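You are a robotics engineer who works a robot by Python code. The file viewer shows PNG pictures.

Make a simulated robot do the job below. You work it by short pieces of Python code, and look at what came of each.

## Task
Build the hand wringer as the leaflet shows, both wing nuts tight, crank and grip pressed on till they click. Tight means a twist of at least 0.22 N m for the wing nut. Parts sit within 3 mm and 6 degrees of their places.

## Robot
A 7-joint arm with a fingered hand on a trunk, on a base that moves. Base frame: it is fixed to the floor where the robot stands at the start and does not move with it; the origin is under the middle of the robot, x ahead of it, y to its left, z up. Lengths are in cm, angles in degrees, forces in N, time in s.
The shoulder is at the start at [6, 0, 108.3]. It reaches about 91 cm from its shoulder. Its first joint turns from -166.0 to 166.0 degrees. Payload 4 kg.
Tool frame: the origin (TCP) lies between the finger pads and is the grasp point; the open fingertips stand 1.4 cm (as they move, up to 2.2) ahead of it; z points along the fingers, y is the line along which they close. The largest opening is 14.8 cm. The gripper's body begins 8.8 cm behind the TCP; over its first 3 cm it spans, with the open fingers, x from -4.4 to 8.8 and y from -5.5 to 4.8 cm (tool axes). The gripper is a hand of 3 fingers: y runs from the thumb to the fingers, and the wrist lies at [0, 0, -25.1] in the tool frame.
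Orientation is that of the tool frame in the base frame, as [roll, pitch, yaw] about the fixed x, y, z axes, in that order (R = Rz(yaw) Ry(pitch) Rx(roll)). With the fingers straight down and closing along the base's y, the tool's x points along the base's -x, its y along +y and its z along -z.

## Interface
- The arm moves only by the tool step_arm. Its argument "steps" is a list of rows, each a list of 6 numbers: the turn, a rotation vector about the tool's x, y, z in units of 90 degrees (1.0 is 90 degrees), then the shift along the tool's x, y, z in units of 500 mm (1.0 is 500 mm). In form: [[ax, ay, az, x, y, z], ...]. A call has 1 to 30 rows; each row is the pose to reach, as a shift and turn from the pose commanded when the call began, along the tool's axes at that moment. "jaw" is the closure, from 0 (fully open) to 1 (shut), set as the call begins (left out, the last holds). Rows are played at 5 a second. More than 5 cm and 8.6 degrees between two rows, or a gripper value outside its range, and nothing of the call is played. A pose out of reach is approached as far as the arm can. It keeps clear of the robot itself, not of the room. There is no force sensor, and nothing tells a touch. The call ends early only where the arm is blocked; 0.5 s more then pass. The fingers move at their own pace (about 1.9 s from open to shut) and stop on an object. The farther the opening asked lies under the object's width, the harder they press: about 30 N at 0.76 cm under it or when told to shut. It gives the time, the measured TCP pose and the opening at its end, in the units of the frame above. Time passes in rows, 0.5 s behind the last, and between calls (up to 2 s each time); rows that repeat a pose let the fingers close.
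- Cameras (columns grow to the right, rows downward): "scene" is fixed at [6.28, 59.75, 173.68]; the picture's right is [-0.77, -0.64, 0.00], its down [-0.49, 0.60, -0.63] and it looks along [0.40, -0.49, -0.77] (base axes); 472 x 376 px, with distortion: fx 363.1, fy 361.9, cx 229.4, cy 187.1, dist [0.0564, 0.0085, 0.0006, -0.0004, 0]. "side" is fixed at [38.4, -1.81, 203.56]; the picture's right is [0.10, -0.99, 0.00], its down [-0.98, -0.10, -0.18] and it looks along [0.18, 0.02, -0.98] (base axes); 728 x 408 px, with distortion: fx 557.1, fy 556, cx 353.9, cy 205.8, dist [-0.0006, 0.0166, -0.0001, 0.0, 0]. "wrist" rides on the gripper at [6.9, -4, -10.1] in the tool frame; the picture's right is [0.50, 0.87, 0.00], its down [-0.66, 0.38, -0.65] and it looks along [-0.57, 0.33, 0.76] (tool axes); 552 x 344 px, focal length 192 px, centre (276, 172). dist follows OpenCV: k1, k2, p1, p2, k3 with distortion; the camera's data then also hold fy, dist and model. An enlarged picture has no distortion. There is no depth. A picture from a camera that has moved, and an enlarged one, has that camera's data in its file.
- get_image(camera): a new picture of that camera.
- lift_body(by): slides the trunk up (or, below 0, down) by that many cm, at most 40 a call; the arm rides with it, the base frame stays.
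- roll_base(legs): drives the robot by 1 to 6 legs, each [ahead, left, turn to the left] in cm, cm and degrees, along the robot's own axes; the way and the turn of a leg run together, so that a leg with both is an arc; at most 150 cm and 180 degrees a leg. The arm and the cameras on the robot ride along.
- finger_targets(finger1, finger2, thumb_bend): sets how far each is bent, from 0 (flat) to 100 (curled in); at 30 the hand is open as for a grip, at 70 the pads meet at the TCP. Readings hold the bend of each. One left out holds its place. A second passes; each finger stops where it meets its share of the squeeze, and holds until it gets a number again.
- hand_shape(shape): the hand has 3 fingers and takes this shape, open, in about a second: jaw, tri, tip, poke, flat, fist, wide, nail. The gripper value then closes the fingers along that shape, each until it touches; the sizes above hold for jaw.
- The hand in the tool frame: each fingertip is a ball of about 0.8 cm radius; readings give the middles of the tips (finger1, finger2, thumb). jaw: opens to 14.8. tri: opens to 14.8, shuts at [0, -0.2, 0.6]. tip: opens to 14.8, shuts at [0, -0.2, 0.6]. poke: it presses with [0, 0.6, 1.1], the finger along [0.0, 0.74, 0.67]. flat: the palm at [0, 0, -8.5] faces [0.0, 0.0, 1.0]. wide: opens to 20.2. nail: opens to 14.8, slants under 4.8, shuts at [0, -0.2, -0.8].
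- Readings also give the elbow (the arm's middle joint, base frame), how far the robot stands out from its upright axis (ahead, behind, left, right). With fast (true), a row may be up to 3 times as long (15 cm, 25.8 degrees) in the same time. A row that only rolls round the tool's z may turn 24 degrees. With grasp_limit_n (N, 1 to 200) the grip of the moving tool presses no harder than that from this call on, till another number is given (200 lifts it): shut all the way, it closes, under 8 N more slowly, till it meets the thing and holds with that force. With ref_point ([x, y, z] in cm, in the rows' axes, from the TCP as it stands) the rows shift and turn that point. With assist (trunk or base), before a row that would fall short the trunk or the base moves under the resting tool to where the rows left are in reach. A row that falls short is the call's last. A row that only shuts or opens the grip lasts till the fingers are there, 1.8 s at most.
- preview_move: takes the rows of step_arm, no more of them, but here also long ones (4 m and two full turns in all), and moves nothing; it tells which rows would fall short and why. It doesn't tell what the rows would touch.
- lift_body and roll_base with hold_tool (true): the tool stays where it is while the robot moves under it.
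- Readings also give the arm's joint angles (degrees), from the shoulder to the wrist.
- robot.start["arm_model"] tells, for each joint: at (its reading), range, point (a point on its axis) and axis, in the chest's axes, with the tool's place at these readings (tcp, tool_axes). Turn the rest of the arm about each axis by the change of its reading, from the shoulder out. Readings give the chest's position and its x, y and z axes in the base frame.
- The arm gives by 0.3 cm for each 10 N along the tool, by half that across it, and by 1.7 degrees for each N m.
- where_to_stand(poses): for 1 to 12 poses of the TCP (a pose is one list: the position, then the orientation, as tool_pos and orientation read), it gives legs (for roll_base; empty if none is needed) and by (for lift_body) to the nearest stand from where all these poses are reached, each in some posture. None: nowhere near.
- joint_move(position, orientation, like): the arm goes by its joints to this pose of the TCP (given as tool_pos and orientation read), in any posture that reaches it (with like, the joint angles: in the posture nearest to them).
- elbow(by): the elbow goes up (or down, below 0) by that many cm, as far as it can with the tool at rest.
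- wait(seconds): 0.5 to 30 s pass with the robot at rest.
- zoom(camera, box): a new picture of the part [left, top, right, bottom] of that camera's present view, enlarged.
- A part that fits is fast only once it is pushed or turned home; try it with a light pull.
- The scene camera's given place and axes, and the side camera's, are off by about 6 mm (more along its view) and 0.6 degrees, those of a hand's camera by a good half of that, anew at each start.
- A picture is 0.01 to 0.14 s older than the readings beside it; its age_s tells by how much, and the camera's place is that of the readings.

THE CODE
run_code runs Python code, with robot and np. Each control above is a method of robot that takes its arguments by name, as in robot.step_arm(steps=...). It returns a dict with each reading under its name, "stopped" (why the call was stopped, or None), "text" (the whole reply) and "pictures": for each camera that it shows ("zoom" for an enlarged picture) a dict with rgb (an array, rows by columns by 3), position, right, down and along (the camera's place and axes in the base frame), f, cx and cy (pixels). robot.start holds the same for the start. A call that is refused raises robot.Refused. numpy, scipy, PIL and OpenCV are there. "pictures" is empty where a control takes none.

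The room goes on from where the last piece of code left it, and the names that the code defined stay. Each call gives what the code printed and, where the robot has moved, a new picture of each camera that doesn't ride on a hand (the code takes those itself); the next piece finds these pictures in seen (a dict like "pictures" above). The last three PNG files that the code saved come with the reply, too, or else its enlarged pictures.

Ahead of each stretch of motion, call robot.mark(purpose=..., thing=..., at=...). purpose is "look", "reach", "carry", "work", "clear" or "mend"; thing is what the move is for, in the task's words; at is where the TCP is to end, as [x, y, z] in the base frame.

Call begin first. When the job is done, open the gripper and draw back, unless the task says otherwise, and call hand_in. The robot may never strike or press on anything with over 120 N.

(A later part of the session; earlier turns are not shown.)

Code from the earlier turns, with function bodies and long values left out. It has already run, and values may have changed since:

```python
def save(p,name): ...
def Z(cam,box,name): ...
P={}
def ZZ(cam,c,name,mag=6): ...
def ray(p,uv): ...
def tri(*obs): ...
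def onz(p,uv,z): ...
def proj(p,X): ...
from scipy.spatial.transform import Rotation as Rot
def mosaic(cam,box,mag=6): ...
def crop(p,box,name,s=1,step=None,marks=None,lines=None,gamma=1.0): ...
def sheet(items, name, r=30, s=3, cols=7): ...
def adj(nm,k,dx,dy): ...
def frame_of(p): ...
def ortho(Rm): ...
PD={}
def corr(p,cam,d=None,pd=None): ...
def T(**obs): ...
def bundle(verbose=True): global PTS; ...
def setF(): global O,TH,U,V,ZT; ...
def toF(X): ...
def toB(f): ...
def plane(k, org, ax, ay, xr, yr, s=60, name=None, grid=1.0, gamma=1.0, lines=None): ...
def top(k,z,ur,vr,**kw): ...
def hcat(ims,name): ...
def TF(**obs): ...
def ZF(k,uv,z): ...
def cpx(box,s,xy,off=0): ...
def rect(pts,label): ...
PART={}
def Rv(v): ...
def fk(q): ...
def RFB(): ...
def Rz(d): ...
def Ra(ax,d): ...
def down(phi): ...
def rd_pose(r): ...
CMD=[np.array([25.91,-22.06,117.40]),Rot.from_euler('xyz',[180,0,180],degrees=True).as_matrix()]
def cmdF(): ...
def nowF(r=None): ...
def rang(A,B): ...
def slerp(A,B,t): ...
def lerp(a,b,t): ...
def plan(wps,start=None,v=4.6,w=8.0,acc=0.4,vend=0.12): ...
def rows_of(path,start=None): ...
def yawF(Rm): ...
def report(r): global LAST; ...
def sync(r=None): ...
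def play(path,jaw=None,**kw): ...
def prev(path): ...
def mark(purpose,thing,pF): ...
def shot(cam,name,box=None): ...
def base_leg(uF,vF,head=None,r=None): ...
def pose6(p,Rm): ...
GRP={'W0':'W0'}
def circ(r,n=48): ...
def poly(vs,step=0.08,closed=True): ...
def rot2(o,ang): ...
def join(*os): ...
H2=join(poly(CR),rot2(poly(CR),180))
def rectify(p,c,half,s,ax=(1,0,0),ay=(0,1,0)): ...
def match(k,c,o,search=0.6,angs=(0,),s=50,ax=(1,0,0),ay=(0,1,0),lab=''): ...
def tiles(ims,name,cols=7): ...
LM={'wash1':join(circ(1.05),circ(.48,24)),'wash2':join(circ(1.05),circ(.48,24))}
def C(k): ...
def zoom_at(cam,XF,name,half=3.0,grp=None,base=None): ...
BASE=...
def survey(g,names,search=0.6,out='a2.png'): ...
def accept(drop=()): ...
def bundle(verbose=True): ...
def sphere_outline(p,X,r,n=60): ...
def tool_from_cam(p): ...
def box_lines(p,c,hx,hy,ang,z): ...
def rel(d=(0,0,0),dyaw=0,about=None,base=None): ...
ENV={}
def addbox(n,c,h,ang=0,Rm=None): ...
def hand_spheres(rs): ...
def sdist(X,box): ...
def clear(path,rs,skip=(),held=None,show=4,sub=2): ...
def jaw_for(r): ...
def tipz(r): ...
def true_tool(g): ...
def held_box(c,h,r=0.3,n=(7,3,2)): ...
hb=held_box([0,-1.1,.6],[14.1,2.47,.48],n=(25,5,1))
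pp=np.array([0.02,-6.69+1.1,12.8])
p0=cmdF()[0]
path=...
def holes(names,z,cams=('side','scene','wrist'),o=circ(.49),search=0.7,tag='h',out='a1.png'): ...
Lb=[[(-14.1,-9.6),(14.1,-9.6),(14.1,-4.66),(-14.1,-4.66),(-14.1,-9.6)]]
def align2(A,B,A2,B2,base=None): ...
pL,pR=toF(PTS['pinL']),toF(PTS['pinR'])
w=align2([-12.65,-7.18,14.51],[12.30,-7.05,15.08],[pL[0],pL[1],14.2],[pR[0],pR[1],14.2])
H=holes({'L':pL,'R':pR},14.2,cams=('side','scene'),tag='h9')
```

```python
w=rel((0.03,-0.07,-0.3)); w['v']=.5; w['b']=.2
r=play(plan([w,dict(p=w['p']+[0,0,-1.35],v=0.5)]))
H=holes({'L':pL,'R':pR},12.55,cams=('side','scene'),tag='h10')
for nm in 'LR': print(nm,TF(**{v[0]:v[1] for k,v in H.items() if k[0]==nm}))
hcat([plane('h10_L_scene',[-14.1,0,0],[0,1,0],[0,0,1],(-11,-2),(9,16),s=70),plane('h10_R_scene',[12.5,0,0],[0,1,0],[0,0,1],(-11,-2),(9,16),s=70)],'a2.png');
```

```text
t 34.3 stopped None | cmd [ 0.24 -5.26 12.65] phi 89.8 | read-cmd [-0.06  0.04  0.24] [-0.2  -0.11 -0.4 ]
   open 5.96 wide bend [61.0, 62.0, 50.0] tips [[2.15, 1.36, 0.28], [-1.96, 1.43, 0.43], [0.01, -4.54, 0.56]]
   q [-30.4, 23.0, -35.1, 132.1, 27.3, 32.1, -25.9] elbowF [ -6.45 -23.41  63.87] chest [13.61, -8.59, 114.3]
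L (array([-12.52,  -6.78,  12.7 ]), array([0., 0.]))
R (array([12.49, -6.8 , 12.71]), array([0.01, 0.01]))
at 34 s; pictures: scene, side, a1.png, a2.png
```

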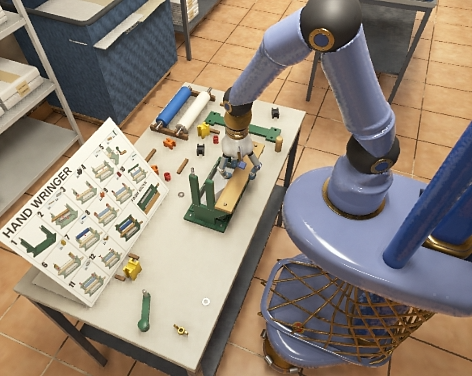

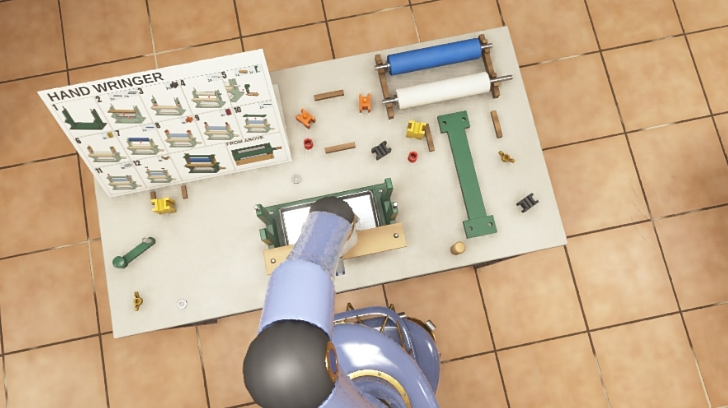

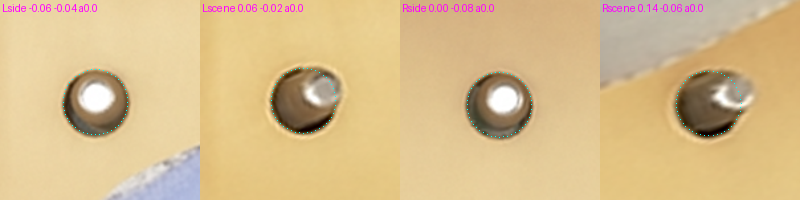

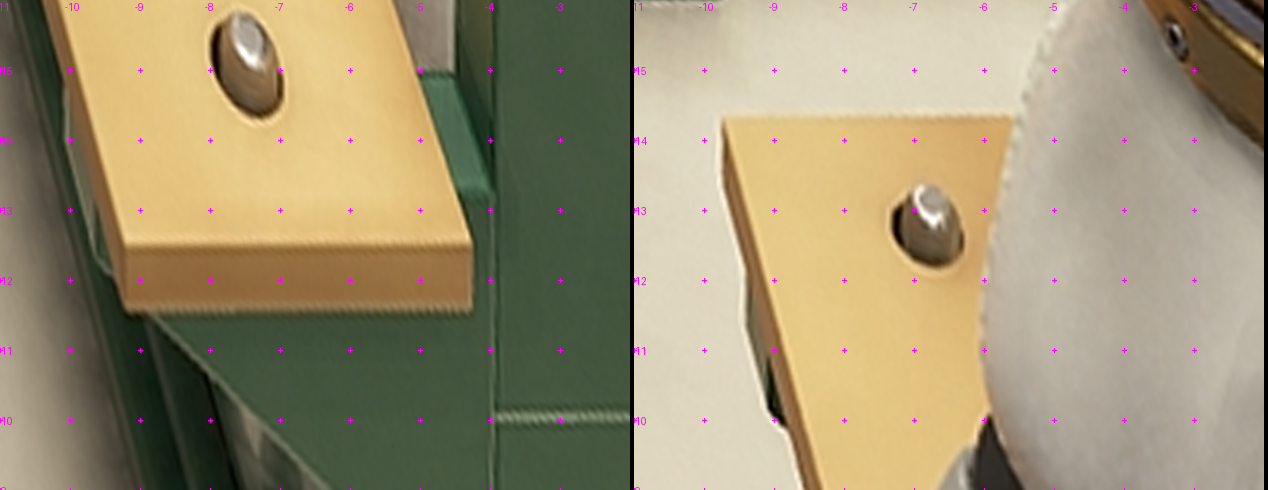

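```python
addbox('board',[0,-6.75,12.23],[14.1,2.47,.49])
mark('clear','board',cmdF()[0])
r=robot.hand_shape(shape='jaw'); report(r)
def block_grasp(n,phi_off,below=0.7):
    c=toF(PTS[n]); Rg=down(PART[n][1]-0.3+phi_off); return c+Rg[:,1]*0.6+[0,0,0.6-below],Rg
pg,Rg=block_grasp('blk1',90); print(pg,yawF(Rg))
p0=cmdF()[0]
path=plan([dict(p=p0+[0,1,5],b=3),dict(p=[2,10,16],b=6,R=down(100)),dict(p=pg+[0,0,9],R=Rg,b=3),dict(p=pg+[0,0,3.2])])
clear(path,4.0); clear(path[:7],8.2); clear([(pg,Rg)],4.0)
```

```text
t 35.2 stopped None | cmd [ 0.24 -5.26 12.65] phi 89.8 | read-cmd [-0.18  0.04  0.07] [-0.1  -0.11 -0.41]
   open 13.88 jaw bend [33.0, 33.0, 32.0] tips [[6.7, 3.87, 0.64], [-6.69, 3.78, 0.73], [0.0, -7.98, 0.71]]
   q [-30.2, 23.1, -34.8, 132.2, 27.7, 31.8, -26.2] elbowF [ -6.1  -23.46  63.78] chest [13.63, -8.59, 114.28]
[14.37 14.78  2.21] 110.66531960969849
clear: [('board', (-0.01, 'th', 0)), ('blk1', (2.43, 'f1', 9)), ('rackL', (2.78, 'f2', 9)), ('postBR', (2.83, 'th', 5))] | max wrist dist 55.1
clear: [('postBR', (0.39, 'th', 5)), ('board', (2.62, 'th', 2)), ('webR', (3.22, 'th', 6)), ('postFR', (3.34, 'f2', 0))] | max wrist dist 53.1
clear: [('table', (0.79, 'f1', 0)), ('sup1', (0.85, 'f1', 0)), ('blk1', (1.19, 'f1', 0)), ('rackL', (2.07, 'f2', 0))] | max wrist dist 55.4
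at 35 s; pictures: scene, side
```

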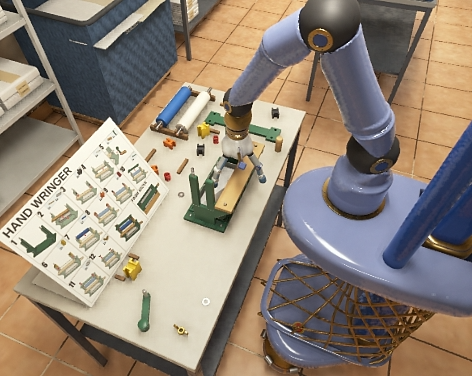

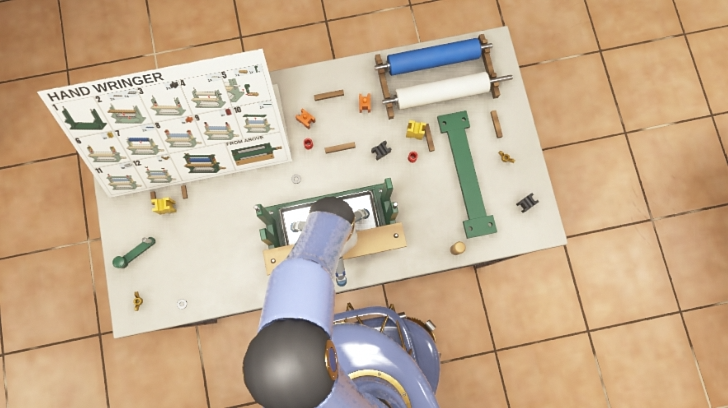

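```python
mark('reach','black bearing block',pg)
path=plan([dict(p=p0+[0,0.5,6],b=3),dict(p=[3,13,16],b=6,R=down(100)),dict(p=pg+[0,0,9],R=Rg,b=3),dict(p=pg+[0,0,3.2])])
clear(path[1:],4.0)
r=play(path,jaw=jaw_for(4.0))
survey('w11',['blk1','org2','yel2','barFL','barFR','org1'],out='a2.png')
crop('w11',[0,0,552,344],'a1.png',s=2);
zoom_at('scene',[14,14,7],'c11',half=9,base=BASE['scene']); crop('c11',[0,0,472,376],'a3.png',s=2);
```

```text
clear: [('blk1', (2.43, 'f1', 9)), ('rackL', (2.78, 'f2', 9)), ('board', (2.92, 'th', 0)), ('yel2', (3.18, 'f2', 9))] | max wrist dist 55.1
t 38.1 stopped None | cmd [14.37 14.78  5.41] phi 110.7 | read-cmd [-0.05 -0.07 -0.04] [-0.12 -0.26 -0.11]
   open 6.28 jaw bend [53.0, 53.0, 53.0] tips [[3.43, 2.05, 0.57], [-3.39, 1.96, 0.56], [-0.01, -3.89, 0.62]]
   q [-1.1, 57.0, -25.3, 80.8, 28.2, 48.5, -53.6] elbowF [ 1.04 -8.22 49.41] chest [13.64, -8.59, 114.29]
at 38 s; pictures: scene, side, a2.png, a1.png, a3.png
```

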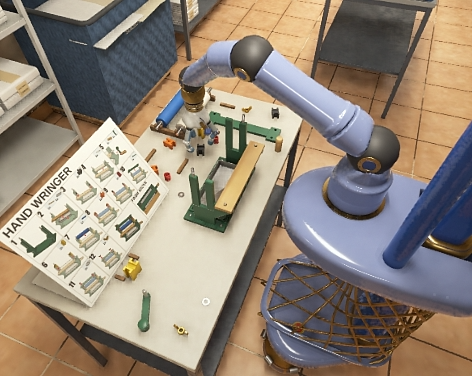

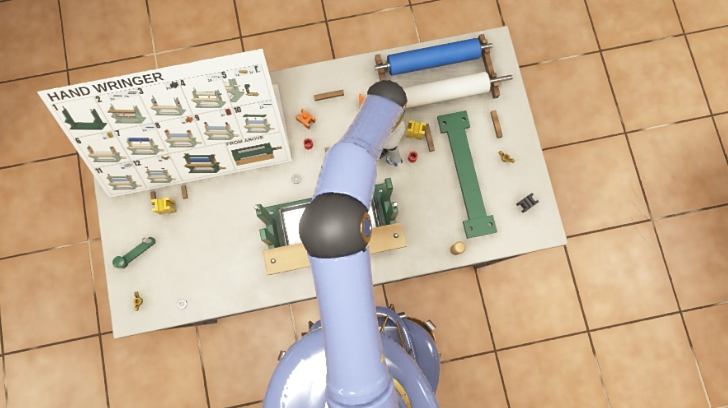

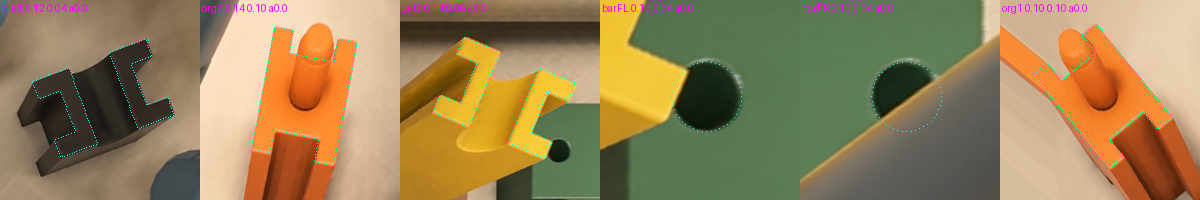

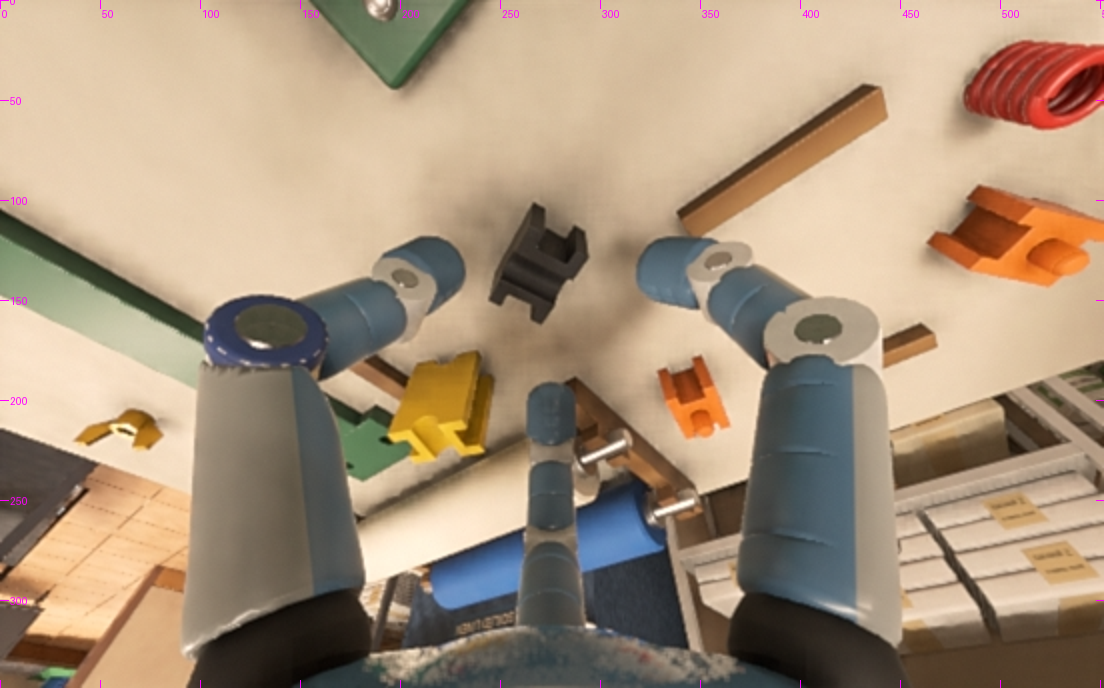

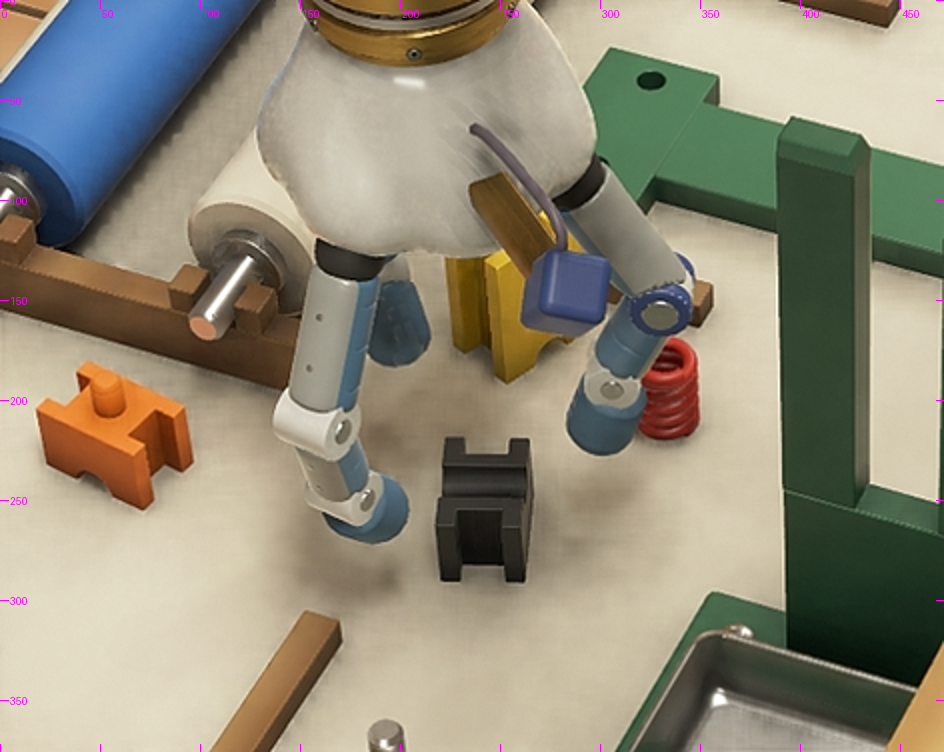

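```python
accept(drop=['barFR']); bundle()
def rebase(g):
    a,Ra_=true_tool(g); c0,c1=cmdF(); print('rebase by',a-c0,Rot.from_matrix(Ra_@c1.T).as_rotvec()*57.3); CMD[0]=toB(a); CMD[1]=RFB()@Ra_
rebase('w11')
pg,Rg=block_grasp('blk1',90)
r=play(plan([dict(p=pg,R=Rg,v=1.3)]))
r=play([cmdF()],jaw=jaw_for(2.3),grasp_limit_n=10)
shot('wrist','w12'); GRP['w12']='w12'
zoom_at('wrist',toF(PTS['blk1']),'w12z',half=4,grp='w12',base=P['w12']); crop('w12z',[0,0,552,344],'a1.png',s=2);
zoom_at('scene',[14,14,3],'c12',half=5,base=BASE['scene']); crop('c12',[0,0,472,376],'a3.png',s=2);
tiles([match(k,toF(PTS['blk1']),LM['blk1'],search=.6,angs=np.arange(-8,8.1,1))['im'] for k in('w12z','c12')],'a2.png')
```

```text
rms 0.43 big []
wrist [-0.02 -0.14 -0.12  0.04  0.14 -0.15] [0.07 0.18 0.21 0.08 0.08 0.09] | O [55.87  4.81 80.25] moved [-0.01 -0.06  0.  ] sd [0.08 0.08 0.27] TH 17.63
   w2 [-0.01  0.06  0.02  0.02 -0.03  0.04]
   w4 [ 0.01 -0.02  0.03 -0.01 -0.01 -0.01]
   w6 [ 0.   -0.08  0.01 -0.02 -0.   -0.01]
rebase by [-0.13 -0.24 -0.03] [-0.03 -0.21 -0.06]
t 39.1 stopped None | cmd [14.37 14.78  2.21] phi 110.7 | read-cmd [0.03 0.13 0.18] [ 0.02  0.22 -0.09]
   open 6.28 jaw bend [53.0, 53.0, 53.0] tips [[3.43, 2.05, 0.57], [-3.39, 1.96, 0.56], [-0.01, -3.89, 0.62]]
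   q [0.7, 60.8, -23.4, 78.8, 29.1, 46.5, -54.5] elbowF [ 1.92 -7.38 47.75] chest [13.63, -8.58, 114.29]
t 40.6 stopped None | cmd [14.37 14.78  2.21] phi 110.7 | read-cmd [0.16 0.17 0.22] [-0.07  0.19 -0.09]
   open 3.08 jaw bend [65.0, 66.0, 63.0] tips [[1.58, 1.13, 0.38], [-1.63, 0.79, 0.32], [0.06, -1.76, 0.37]]
   q [0.7, 60.7, -23.4, 78.8, 29.0, 46.6, -54.4] elbowF [ 1.92 -7.38 47.75] chest [13.61, -8.59, 114.3]
at 41 s; pictures: scene, side, a1.png, a3.png, a2.png
```

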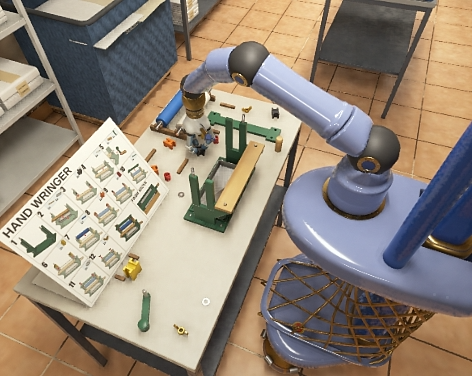

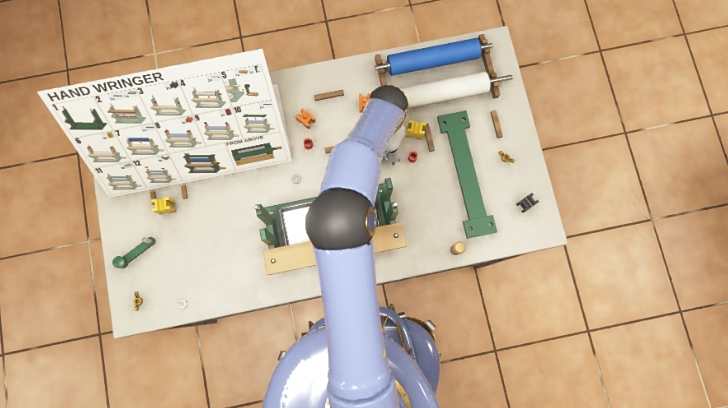

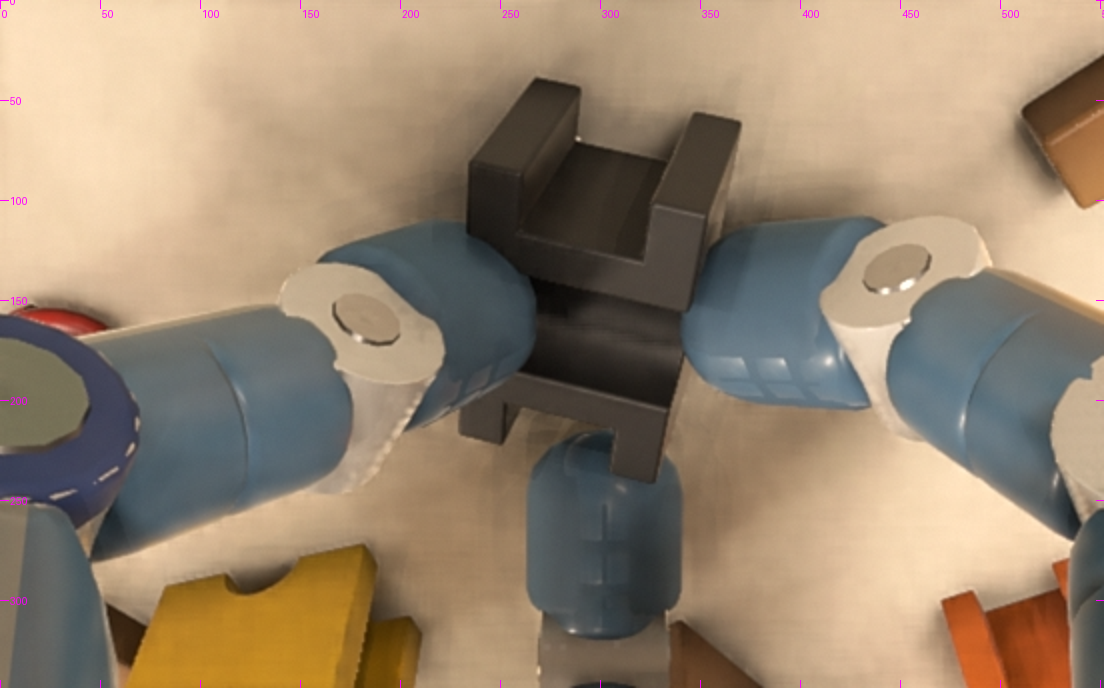

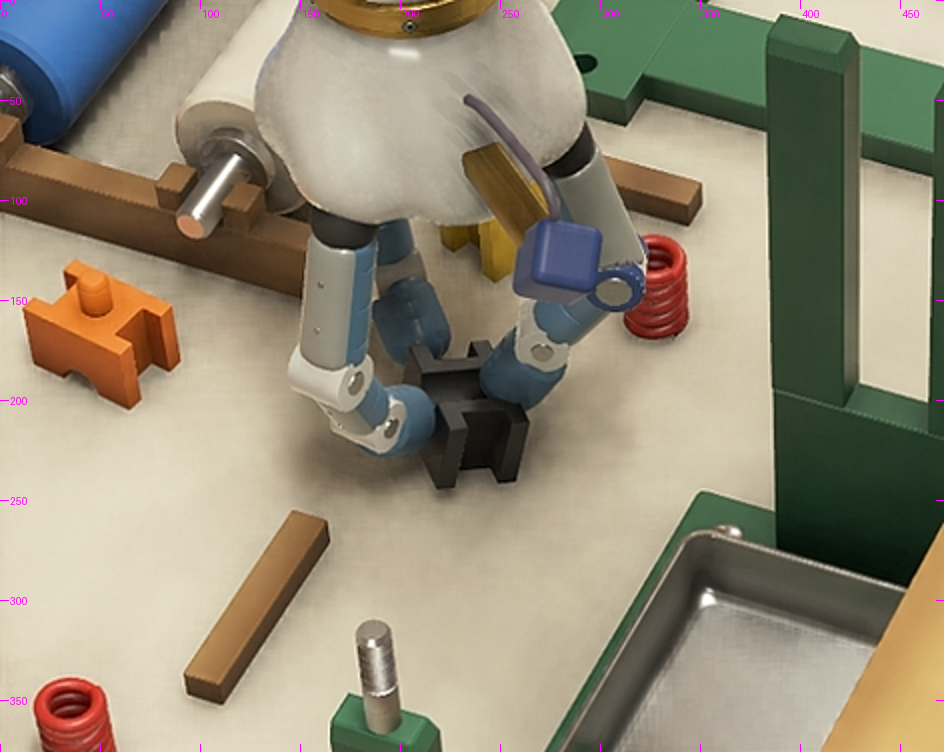

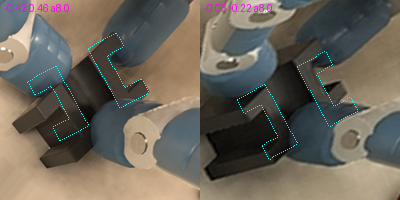

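```python
mark('mend','black bearing block',cmdF()[0])
r=play([cmdF()],jaw=jaw_for(4.0))
shot('wrist','w13'); GRP['w13']='w13'
zoom_at('wrist',toF(PTS['blk1']),'w13z',half=4,grp='w13',base=P['w13']); crop('w13z',[0,0,552,344],'a1.png',s=2);
zoom_at('scene',[14,14,3],'c13',half=5,base=BASE['scene']);
ms=[match(k,toF(PTS['blk1']),LM['blk1'],search=.9,angs=np.arange(0,36,1.5)) for k in('w13z','c13')]; tiles([m['im'] for m in ms],'a2.png'); print([(m['c'],m['ang']) for m in ms])
```

```text
t 42.2 stopped None | cmd [14.37 14.78  2.21] phi 110.7 | read-cmd [0.18 0.15 0.23] [ 0.02  0.22 -0.09]
   open 6.35 jaw bend [53.0, 53.0, 53.0] tips [[3.39, 1.96, 0.63], [-3.43, 2.05, 0.52], [0.02, -4.0, 0.64]]
   q [0.8, 60.8, -23.4, 78.8, 29.1, 46.4, -54.5] elbowF [ 1.96 -7.27 47.3 ] chest [13.64, -8.59, 114.29]
[(array([13.69, 14.3 ,  2.31]), np.float64(21.0)), (array([13.85, 14.  ,  2.31]), np.float64(21.0))]
at 42 s; pictures: scene, side, a1.png, a2.png
```

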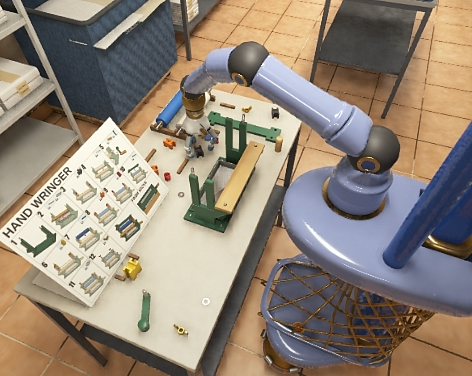

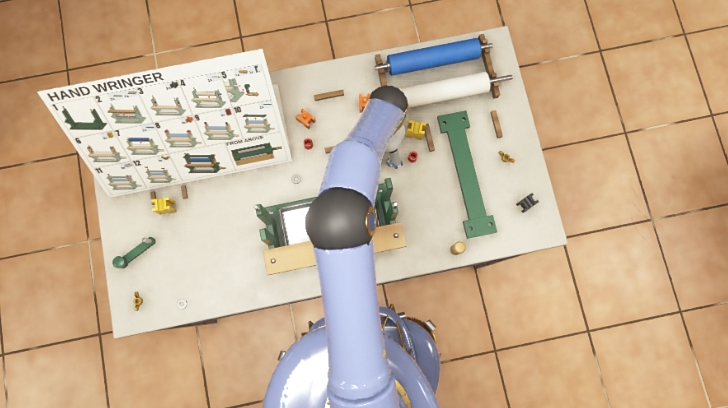

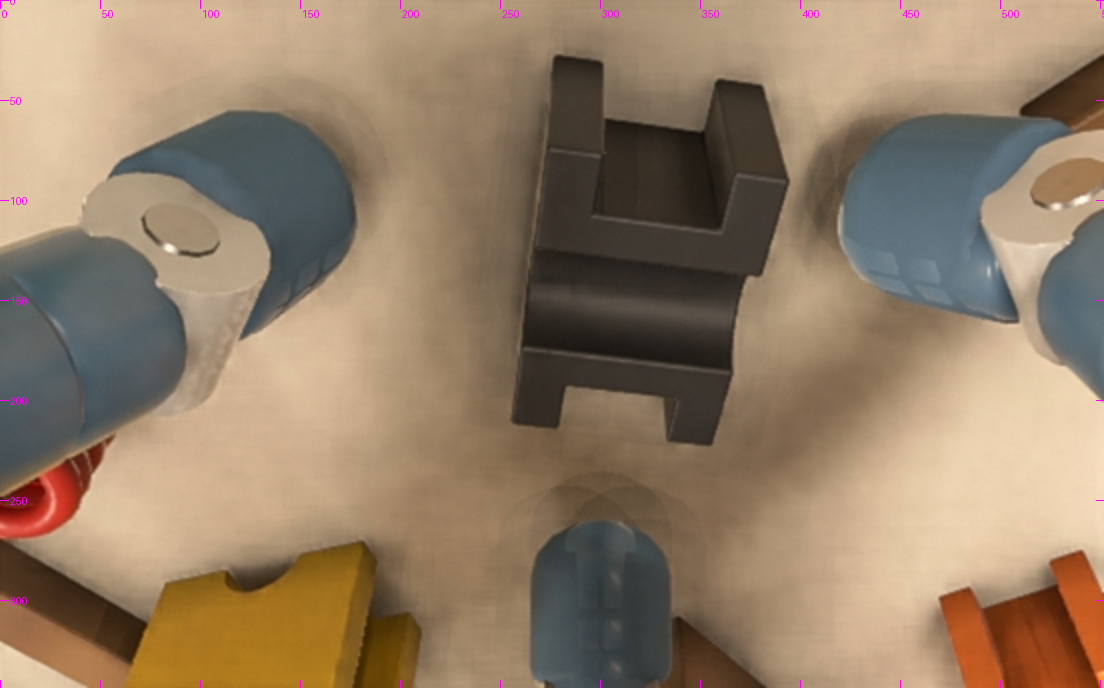

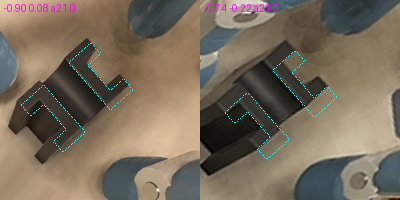

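```python
def pin_to_cmd(g,dz=0):
    PD[g]=np.zeros(6); a,_=true_tool(g); PD[g][:3]=P[g]['cmd'][0]+[0,0,dz]-toB(a)
ms=[match(k,[13.5,14.4,2.33],LM['blk1'],search=.7,angs=np.arange(12,28,.75)) for k in('w13z','c13')]; tiles([m['im'] for m in ms],'a2.png'); print([(m['c'],m['ang']) for m in ms])
print(true_tool('w13')[0],cmdF()[0],nowF()[0])
print(TF(w13z=ms[0]['uv'],c13=ms[1]['uv']))
```

```text
[(array([13.5 , 14.5 ,  2.33]), np.float64(21.0)), (array([13.44, 14.44,  2.33]), np.float64(21.75))]
[14.41 14.92  2.33] [14.37 14.78  2.21] [14.55 14.93  2.45]
(array([13.52, 14.5 ,  2.27]), array([0.03, 0.03]))
at 42 s; pictures: a2.png
```

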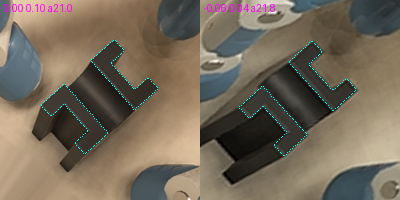

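```python
CMD[0]=CMD[0]+RFB()@np.array([0.05,0.12,0.1])
Rg=down(131.9); cb=np.array([13.47,14.47,0]); pg=cb+Rg[:,1]*1.3+[0,0,1.5]
addbox('blk1',[13.47,14.47,1.17],[1.88,1.26,1.17],41.9)
path=plan([dict(p=pg+[0,0,0.6],R=Rg,v=1.2,b=.4),dict(p=pg,v=.6)]); clear(path,4.0)
r=play(path)
r=robot.finger_targets(finger1=66,finger2=66,thumb_bend=64); report(r); print(r['text'][-200:])
shot('wrist','w14'); GRP['w14']='w14'
zoom_at('wrist',cb+[0,0,2],'w14z',half=4,grp='w14',base=P['w14']); crop('w14z',[0,0,552,344],'a1.png',s=2);
zoom_at('scene',[14,14,3],'c14',half=5,base=BASE['scene']); crop('c14',[100,80,372,300],'a3.png',s=3);
ms=[match(k,cb+[0,0,2.33],rot2(H2,41.9),search=.7,angs=np.arange(-6,6.1,.75)) for k in('w14z','c14')]; tiles([m['im'] for m in ms],'a2.png'); print([(m['c'],m['ang']) for m in ms])
```

```text
clear: [('table', (0.08, 'f1', 5)), ('sup1', (0.56, 'f1', 2)), ('blk1', (0.57, 'th', 5)), ('rackL', (1.9, 'f2', 0))] | max wrist dist 55.7
t 43.7 stopped None | cmd [12.6  15.44  1.5 ] phi 131.9 | read-cmd [0.02 0.03 0.08] [ 0.22  0.06 -0.13]
   open 6.35 jaw bend [53.0, 53.0, 53.0] tips [[3.39, 1.96, 0.63], [-3.43, 2.05, 0.52], [0.02, -4.0, 0.64]]
   q [1.7, 60.8, -18.4, 78.6, 23.2, 44.2, -70.0] elbowF [ 2.   -7.51 47.36] chest [13.65, -8.59, 114.29]
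t 45.0 stopped None | cmd [12.6  15.44  1.5 ] phi 131.9 | read-cmd [0.   0.06 0.1 ] [ 0.14 -0.01 -0.13]
   open 2.8 fingers bend [58.0, 58.0, 64.0] tips [[2.43, 1.37, 0.73], [-2.47, 1.46, 0.88], [0.03, -2.1, 0.77]]
   q [1.6, 60.7, -18.4, 78.6, 23.2, 44.2, -69.9] elbowF [ 2.02 -7.24 47.31] chest [13.64, -8.59, 114.29]
t x, y, heading: [13.81, -8.73, 17.1]
stands out: [66.4, 34.2, 32.8, 32.2]
chest position: [13.64, -8.59, 114.29]
chest axes: [[0.9542, 0.2992, -0.0001], [-0.2992, 0.9542, 0.0], [0.0001, 0.0001, 1.0]]
[(array([12.87, 15.17,  2.33]), np.float64(2.25)), (array([12.83, 15.17,  2.33]), np.float64(3.0))]
at 45 s; pictures: scene, side, a1.png, a3.png, a2.png
```

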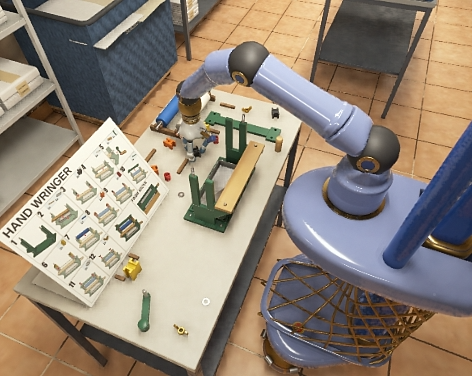

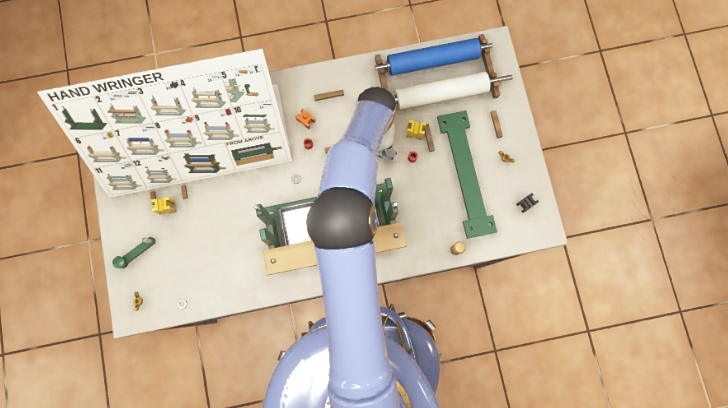

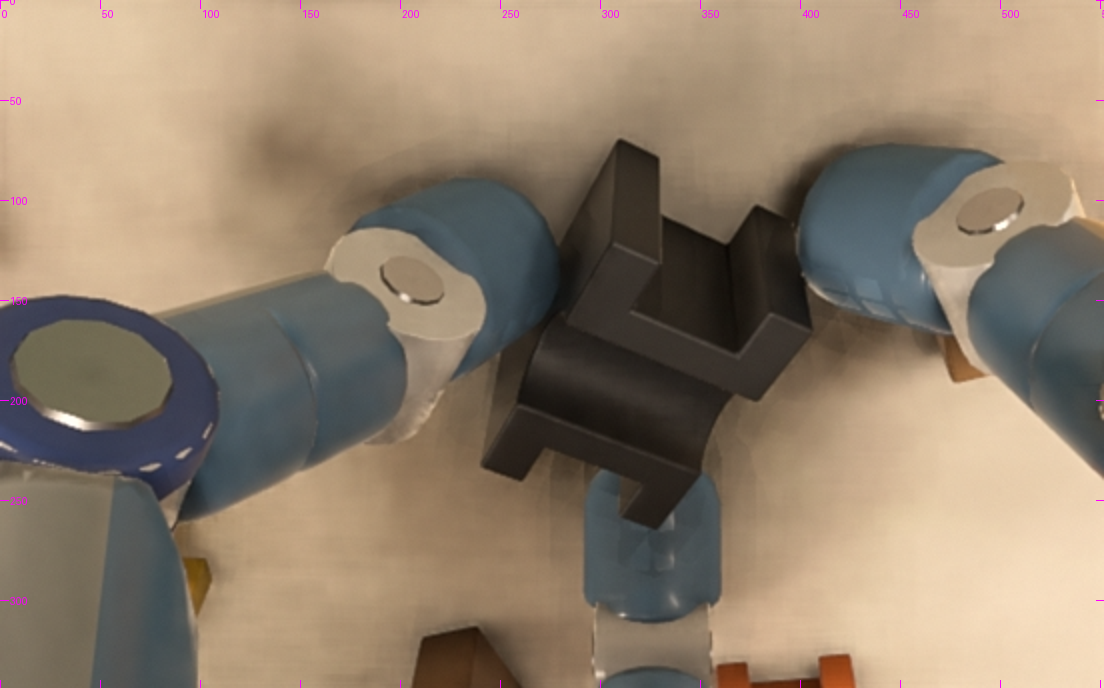

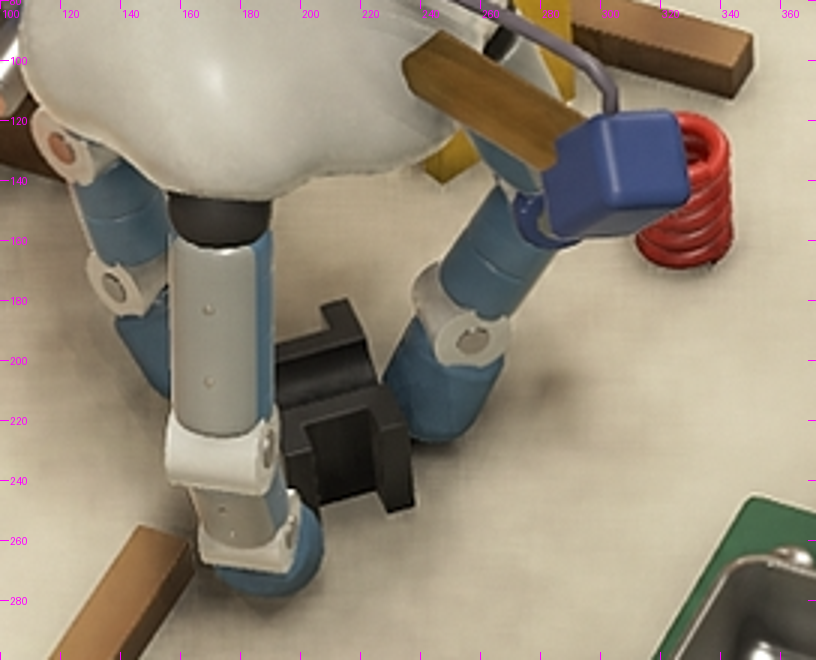

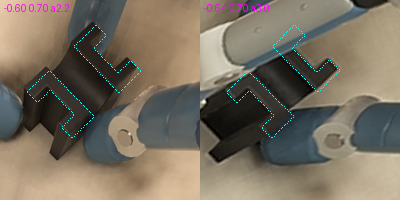

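```python
r=robot.finger_targets(finger1=53,finger2=53,thumb_bend=46); report(r)
shot('wrist','w15'); GRP['w15']='w15'
zoom_at('wrist',cb+[0,0,2],'w15z',half=4,grp='w15',base=P['w15']); zoom_at('scene',[14,14,3],'c15',half=5,base=BASE['scene'])
ms=[match(k,[12.7,15.4,2.33],rot2(H2,41.9),search=.7,angs=np.arange(-6,6.1,.75)) for k in('w15z','c15')]; tiles([m['im'] for m in ms],'a2.png'); print([(m['c'],m['ang']) for m in ms]); print(true_tool('w15')[0])
```

```text
t 46.3 stopped None | cmd [12.6  15.44  1.5 ] phi 131.9 | read-cmd [0.01 0.06 0.1 ] [ 0.14 -0.01 -0.13]
   open 5.7 fingers bend [54.0, 53.0, 51.0] tips [[3.28, 1.89, 0.54], [-3.39, 2.01, 0.52], [-0.03, -4.41, 0.66]]
   q [1.6, 60.7, -18.4, 78.6, 23.2, 44.2, -69.9] elbowF [ 2.02 -7.24 47.31] chest [13.64, -8.59, 114.29]
[(array([12.7 , 15.44,  2.33]), np.float64(4.5)), (array([12.72, 15.4 ,  2.33]), np.float64(4.5))]
[12.59 15.48  1.46]
at 46 s; pictures: scene, side, a2.png
```

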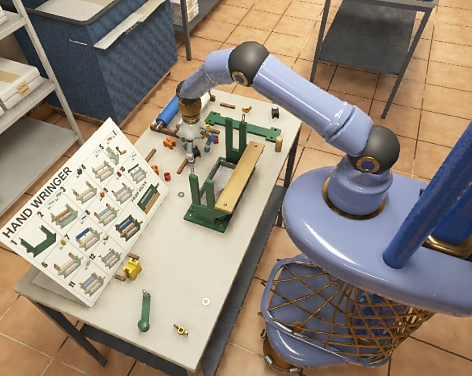

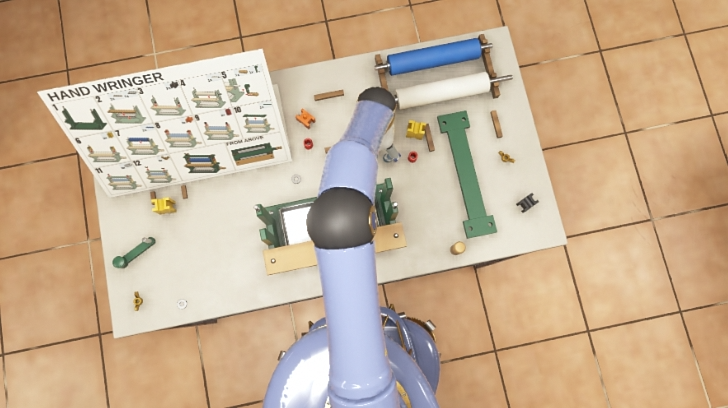

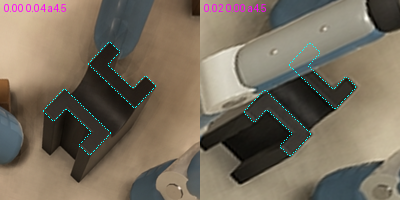

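```python
cb=np.array([12.71,15.42,0]); Rg=down(136.4); pg=cb+Rg[:,1]*1.45+[0,0,1.6]; addbox('blk1',[12.71,15.42,1.17],[1.88,1.26,1.17],46.4)
r=play(plan([dict(p=pg+[0,0,1.3],R=Rg,v=1.2)]))
r=robot.finger_targets(finger1=66,finger2=66,thumb_bend=52); report(r)
r=play(plan([dict(p=pg,v=1.0)]))
shot('wrist','w16'); GRP['w16']='w16'
zoom_at('wrist',cb+[0,0,2],'w16z',half=4,grp='w16',base=P['w16']); crop('w16z',[0,0,552,344],'a1.png',s=2);
zoom_at('scene',[13,15,2],'c16',half=5,base=BASE['scene']); crop('c16',[100,80,372,300],'a3.png',s=3);
```

```text
t 47.3 stopped None | cmd [11.66 16.42  2.9 ] phi 136.4 | read-cmd [0.07 0.06 0.05] [ 0.21 -0.07 -0.23]
   open 6.39 fingers bend [53.0, 53.0, 46.0] tips [[3.35, 2.01, 0.61], [-3.39, 2.01, 0.52], [0.02, -5.25, 0.6]]
   q [0.1, 60.2, -19.5, 76.6, 23.3, 46.9, -72.8] elbowF [ 1.32 -7.32 47.82] chest [13.57, -8.52, 114.02]
t 48.6 stopped None | cmd [11.66 16.42  2.9 ] phi 136.4 | read-cmd [0.06 0.06 0.01] [ 0.21 -0.07 -0.23]
   open 4.55 fingers bend [59.0, 59.0, 52.0] tips [[2.39, 1.45, 0.83], [-2.29, 1.37, 0.77], [0.0, -4.21, 0.65]]
   q [0.1, 60.2, -19.4, 76.6, 23.3, 46.9, -72.8] elbowF [ 1.32 -7.32 47.82] chest [13.57, -8.53, 114.03]
t 49.4 stopped None | cmd [11.66 16.42  1.6 ] phi 136.4 | read-cmd [ 0.16 -0.01  0.09] [ 0.14  0.   -0.23]
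   open 3.69 fingers bend [65.0, 66.0, 52.0] tips [[1.36, 0.81, 0.59], [-1.45, 0.82, 0.67], [0.0, -4.21, 0.65]]
   q [0.5, 61.7, -18.9, 76.2, 23.4, 45.8, -72.9] elbowF [ 1.5  -6.97 46.73] chest [13.57, -8.53, 114.03]
at 49 s; pictures: scene, side, a1.png, a3.png
```

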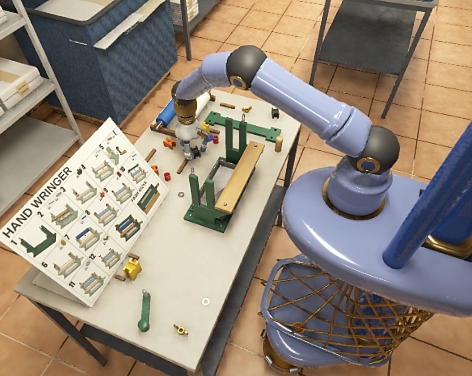

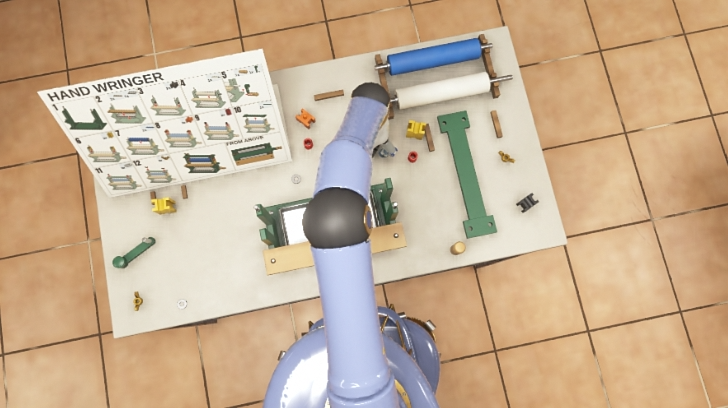

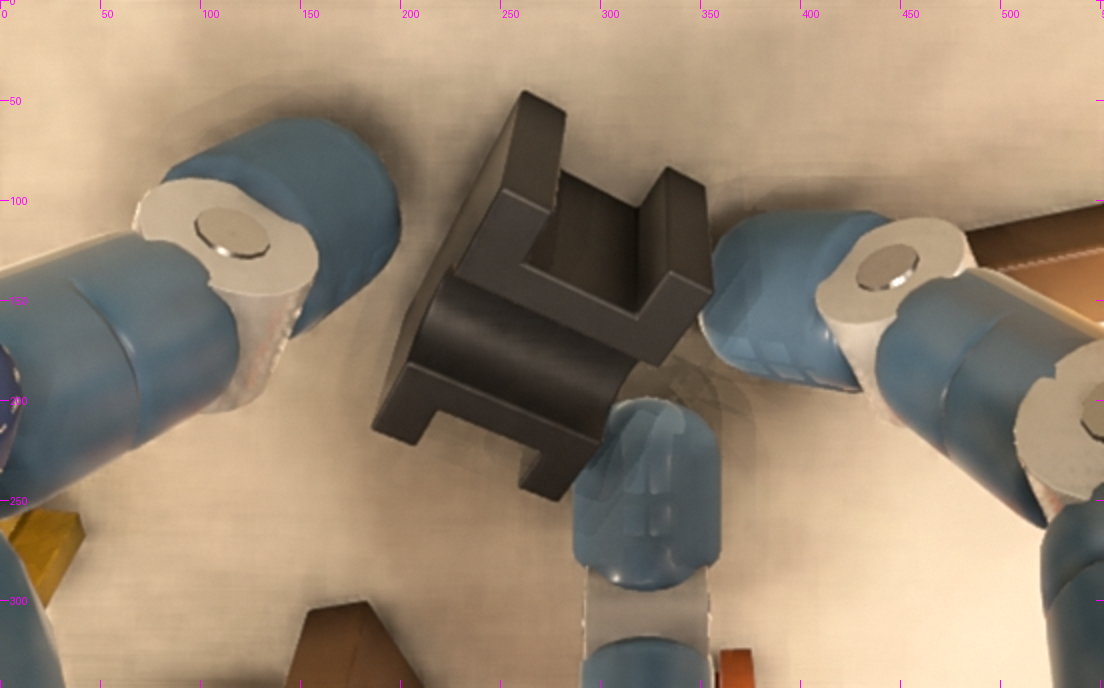

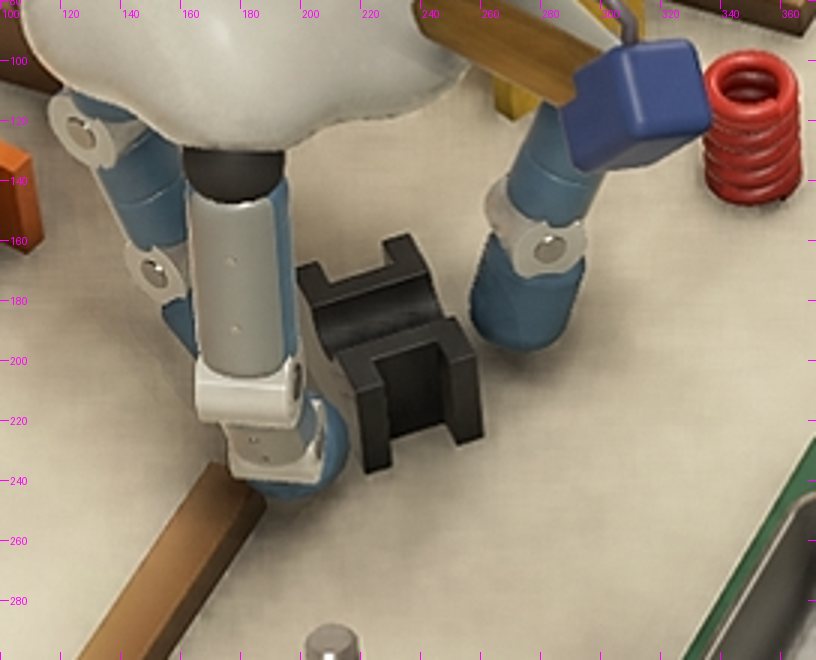

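```python
r=robot.finger_targets(thumb_bend=66); report(r)
shot('wrist','w17'); GRP['w17']='w17'
zoom_at('wrist',cb+[0,0,2],'w17z',half=4,grp='w17',base=P['w17']); crop('w17z',[0,0,552,344],'a1.png',s=2);
m=match('w17z',cb+[0,0,2.33],rot2(H2,46.4),search=.7,angs=np.arange(-6,6.1,.75)); tiles([m['im']],'a2.png'); print(m['c'],m['ang'],true_tool('w17')[0])
```

```text
t 50.7 stopped None | cmd [11.66 16.42  1.6 ] phi 136.4 | read-cmd [ 0.17 -0.01  0.11] [ 0.21 -0.07 -0.23]
   open 2.56 fingers bend [65.0, 65.0, 62.0] tips [[1.43, 1.1, 0.54], [-1.42, 1.01, 0.58], [0.0, -2.85, 0.78]]
   q [0.5, 61.6, -18.9, 76.3, 23.4, 45.7, -72.9] elbowF [ 1.5  -6.97 46.73] chest [13.57, -8.53, 114.03]
[12.57 15.8   2.33] -0.75 [11.87 16.45  1.62]
at 51 s; pictures: scene, side, a1.png, a2.png
```

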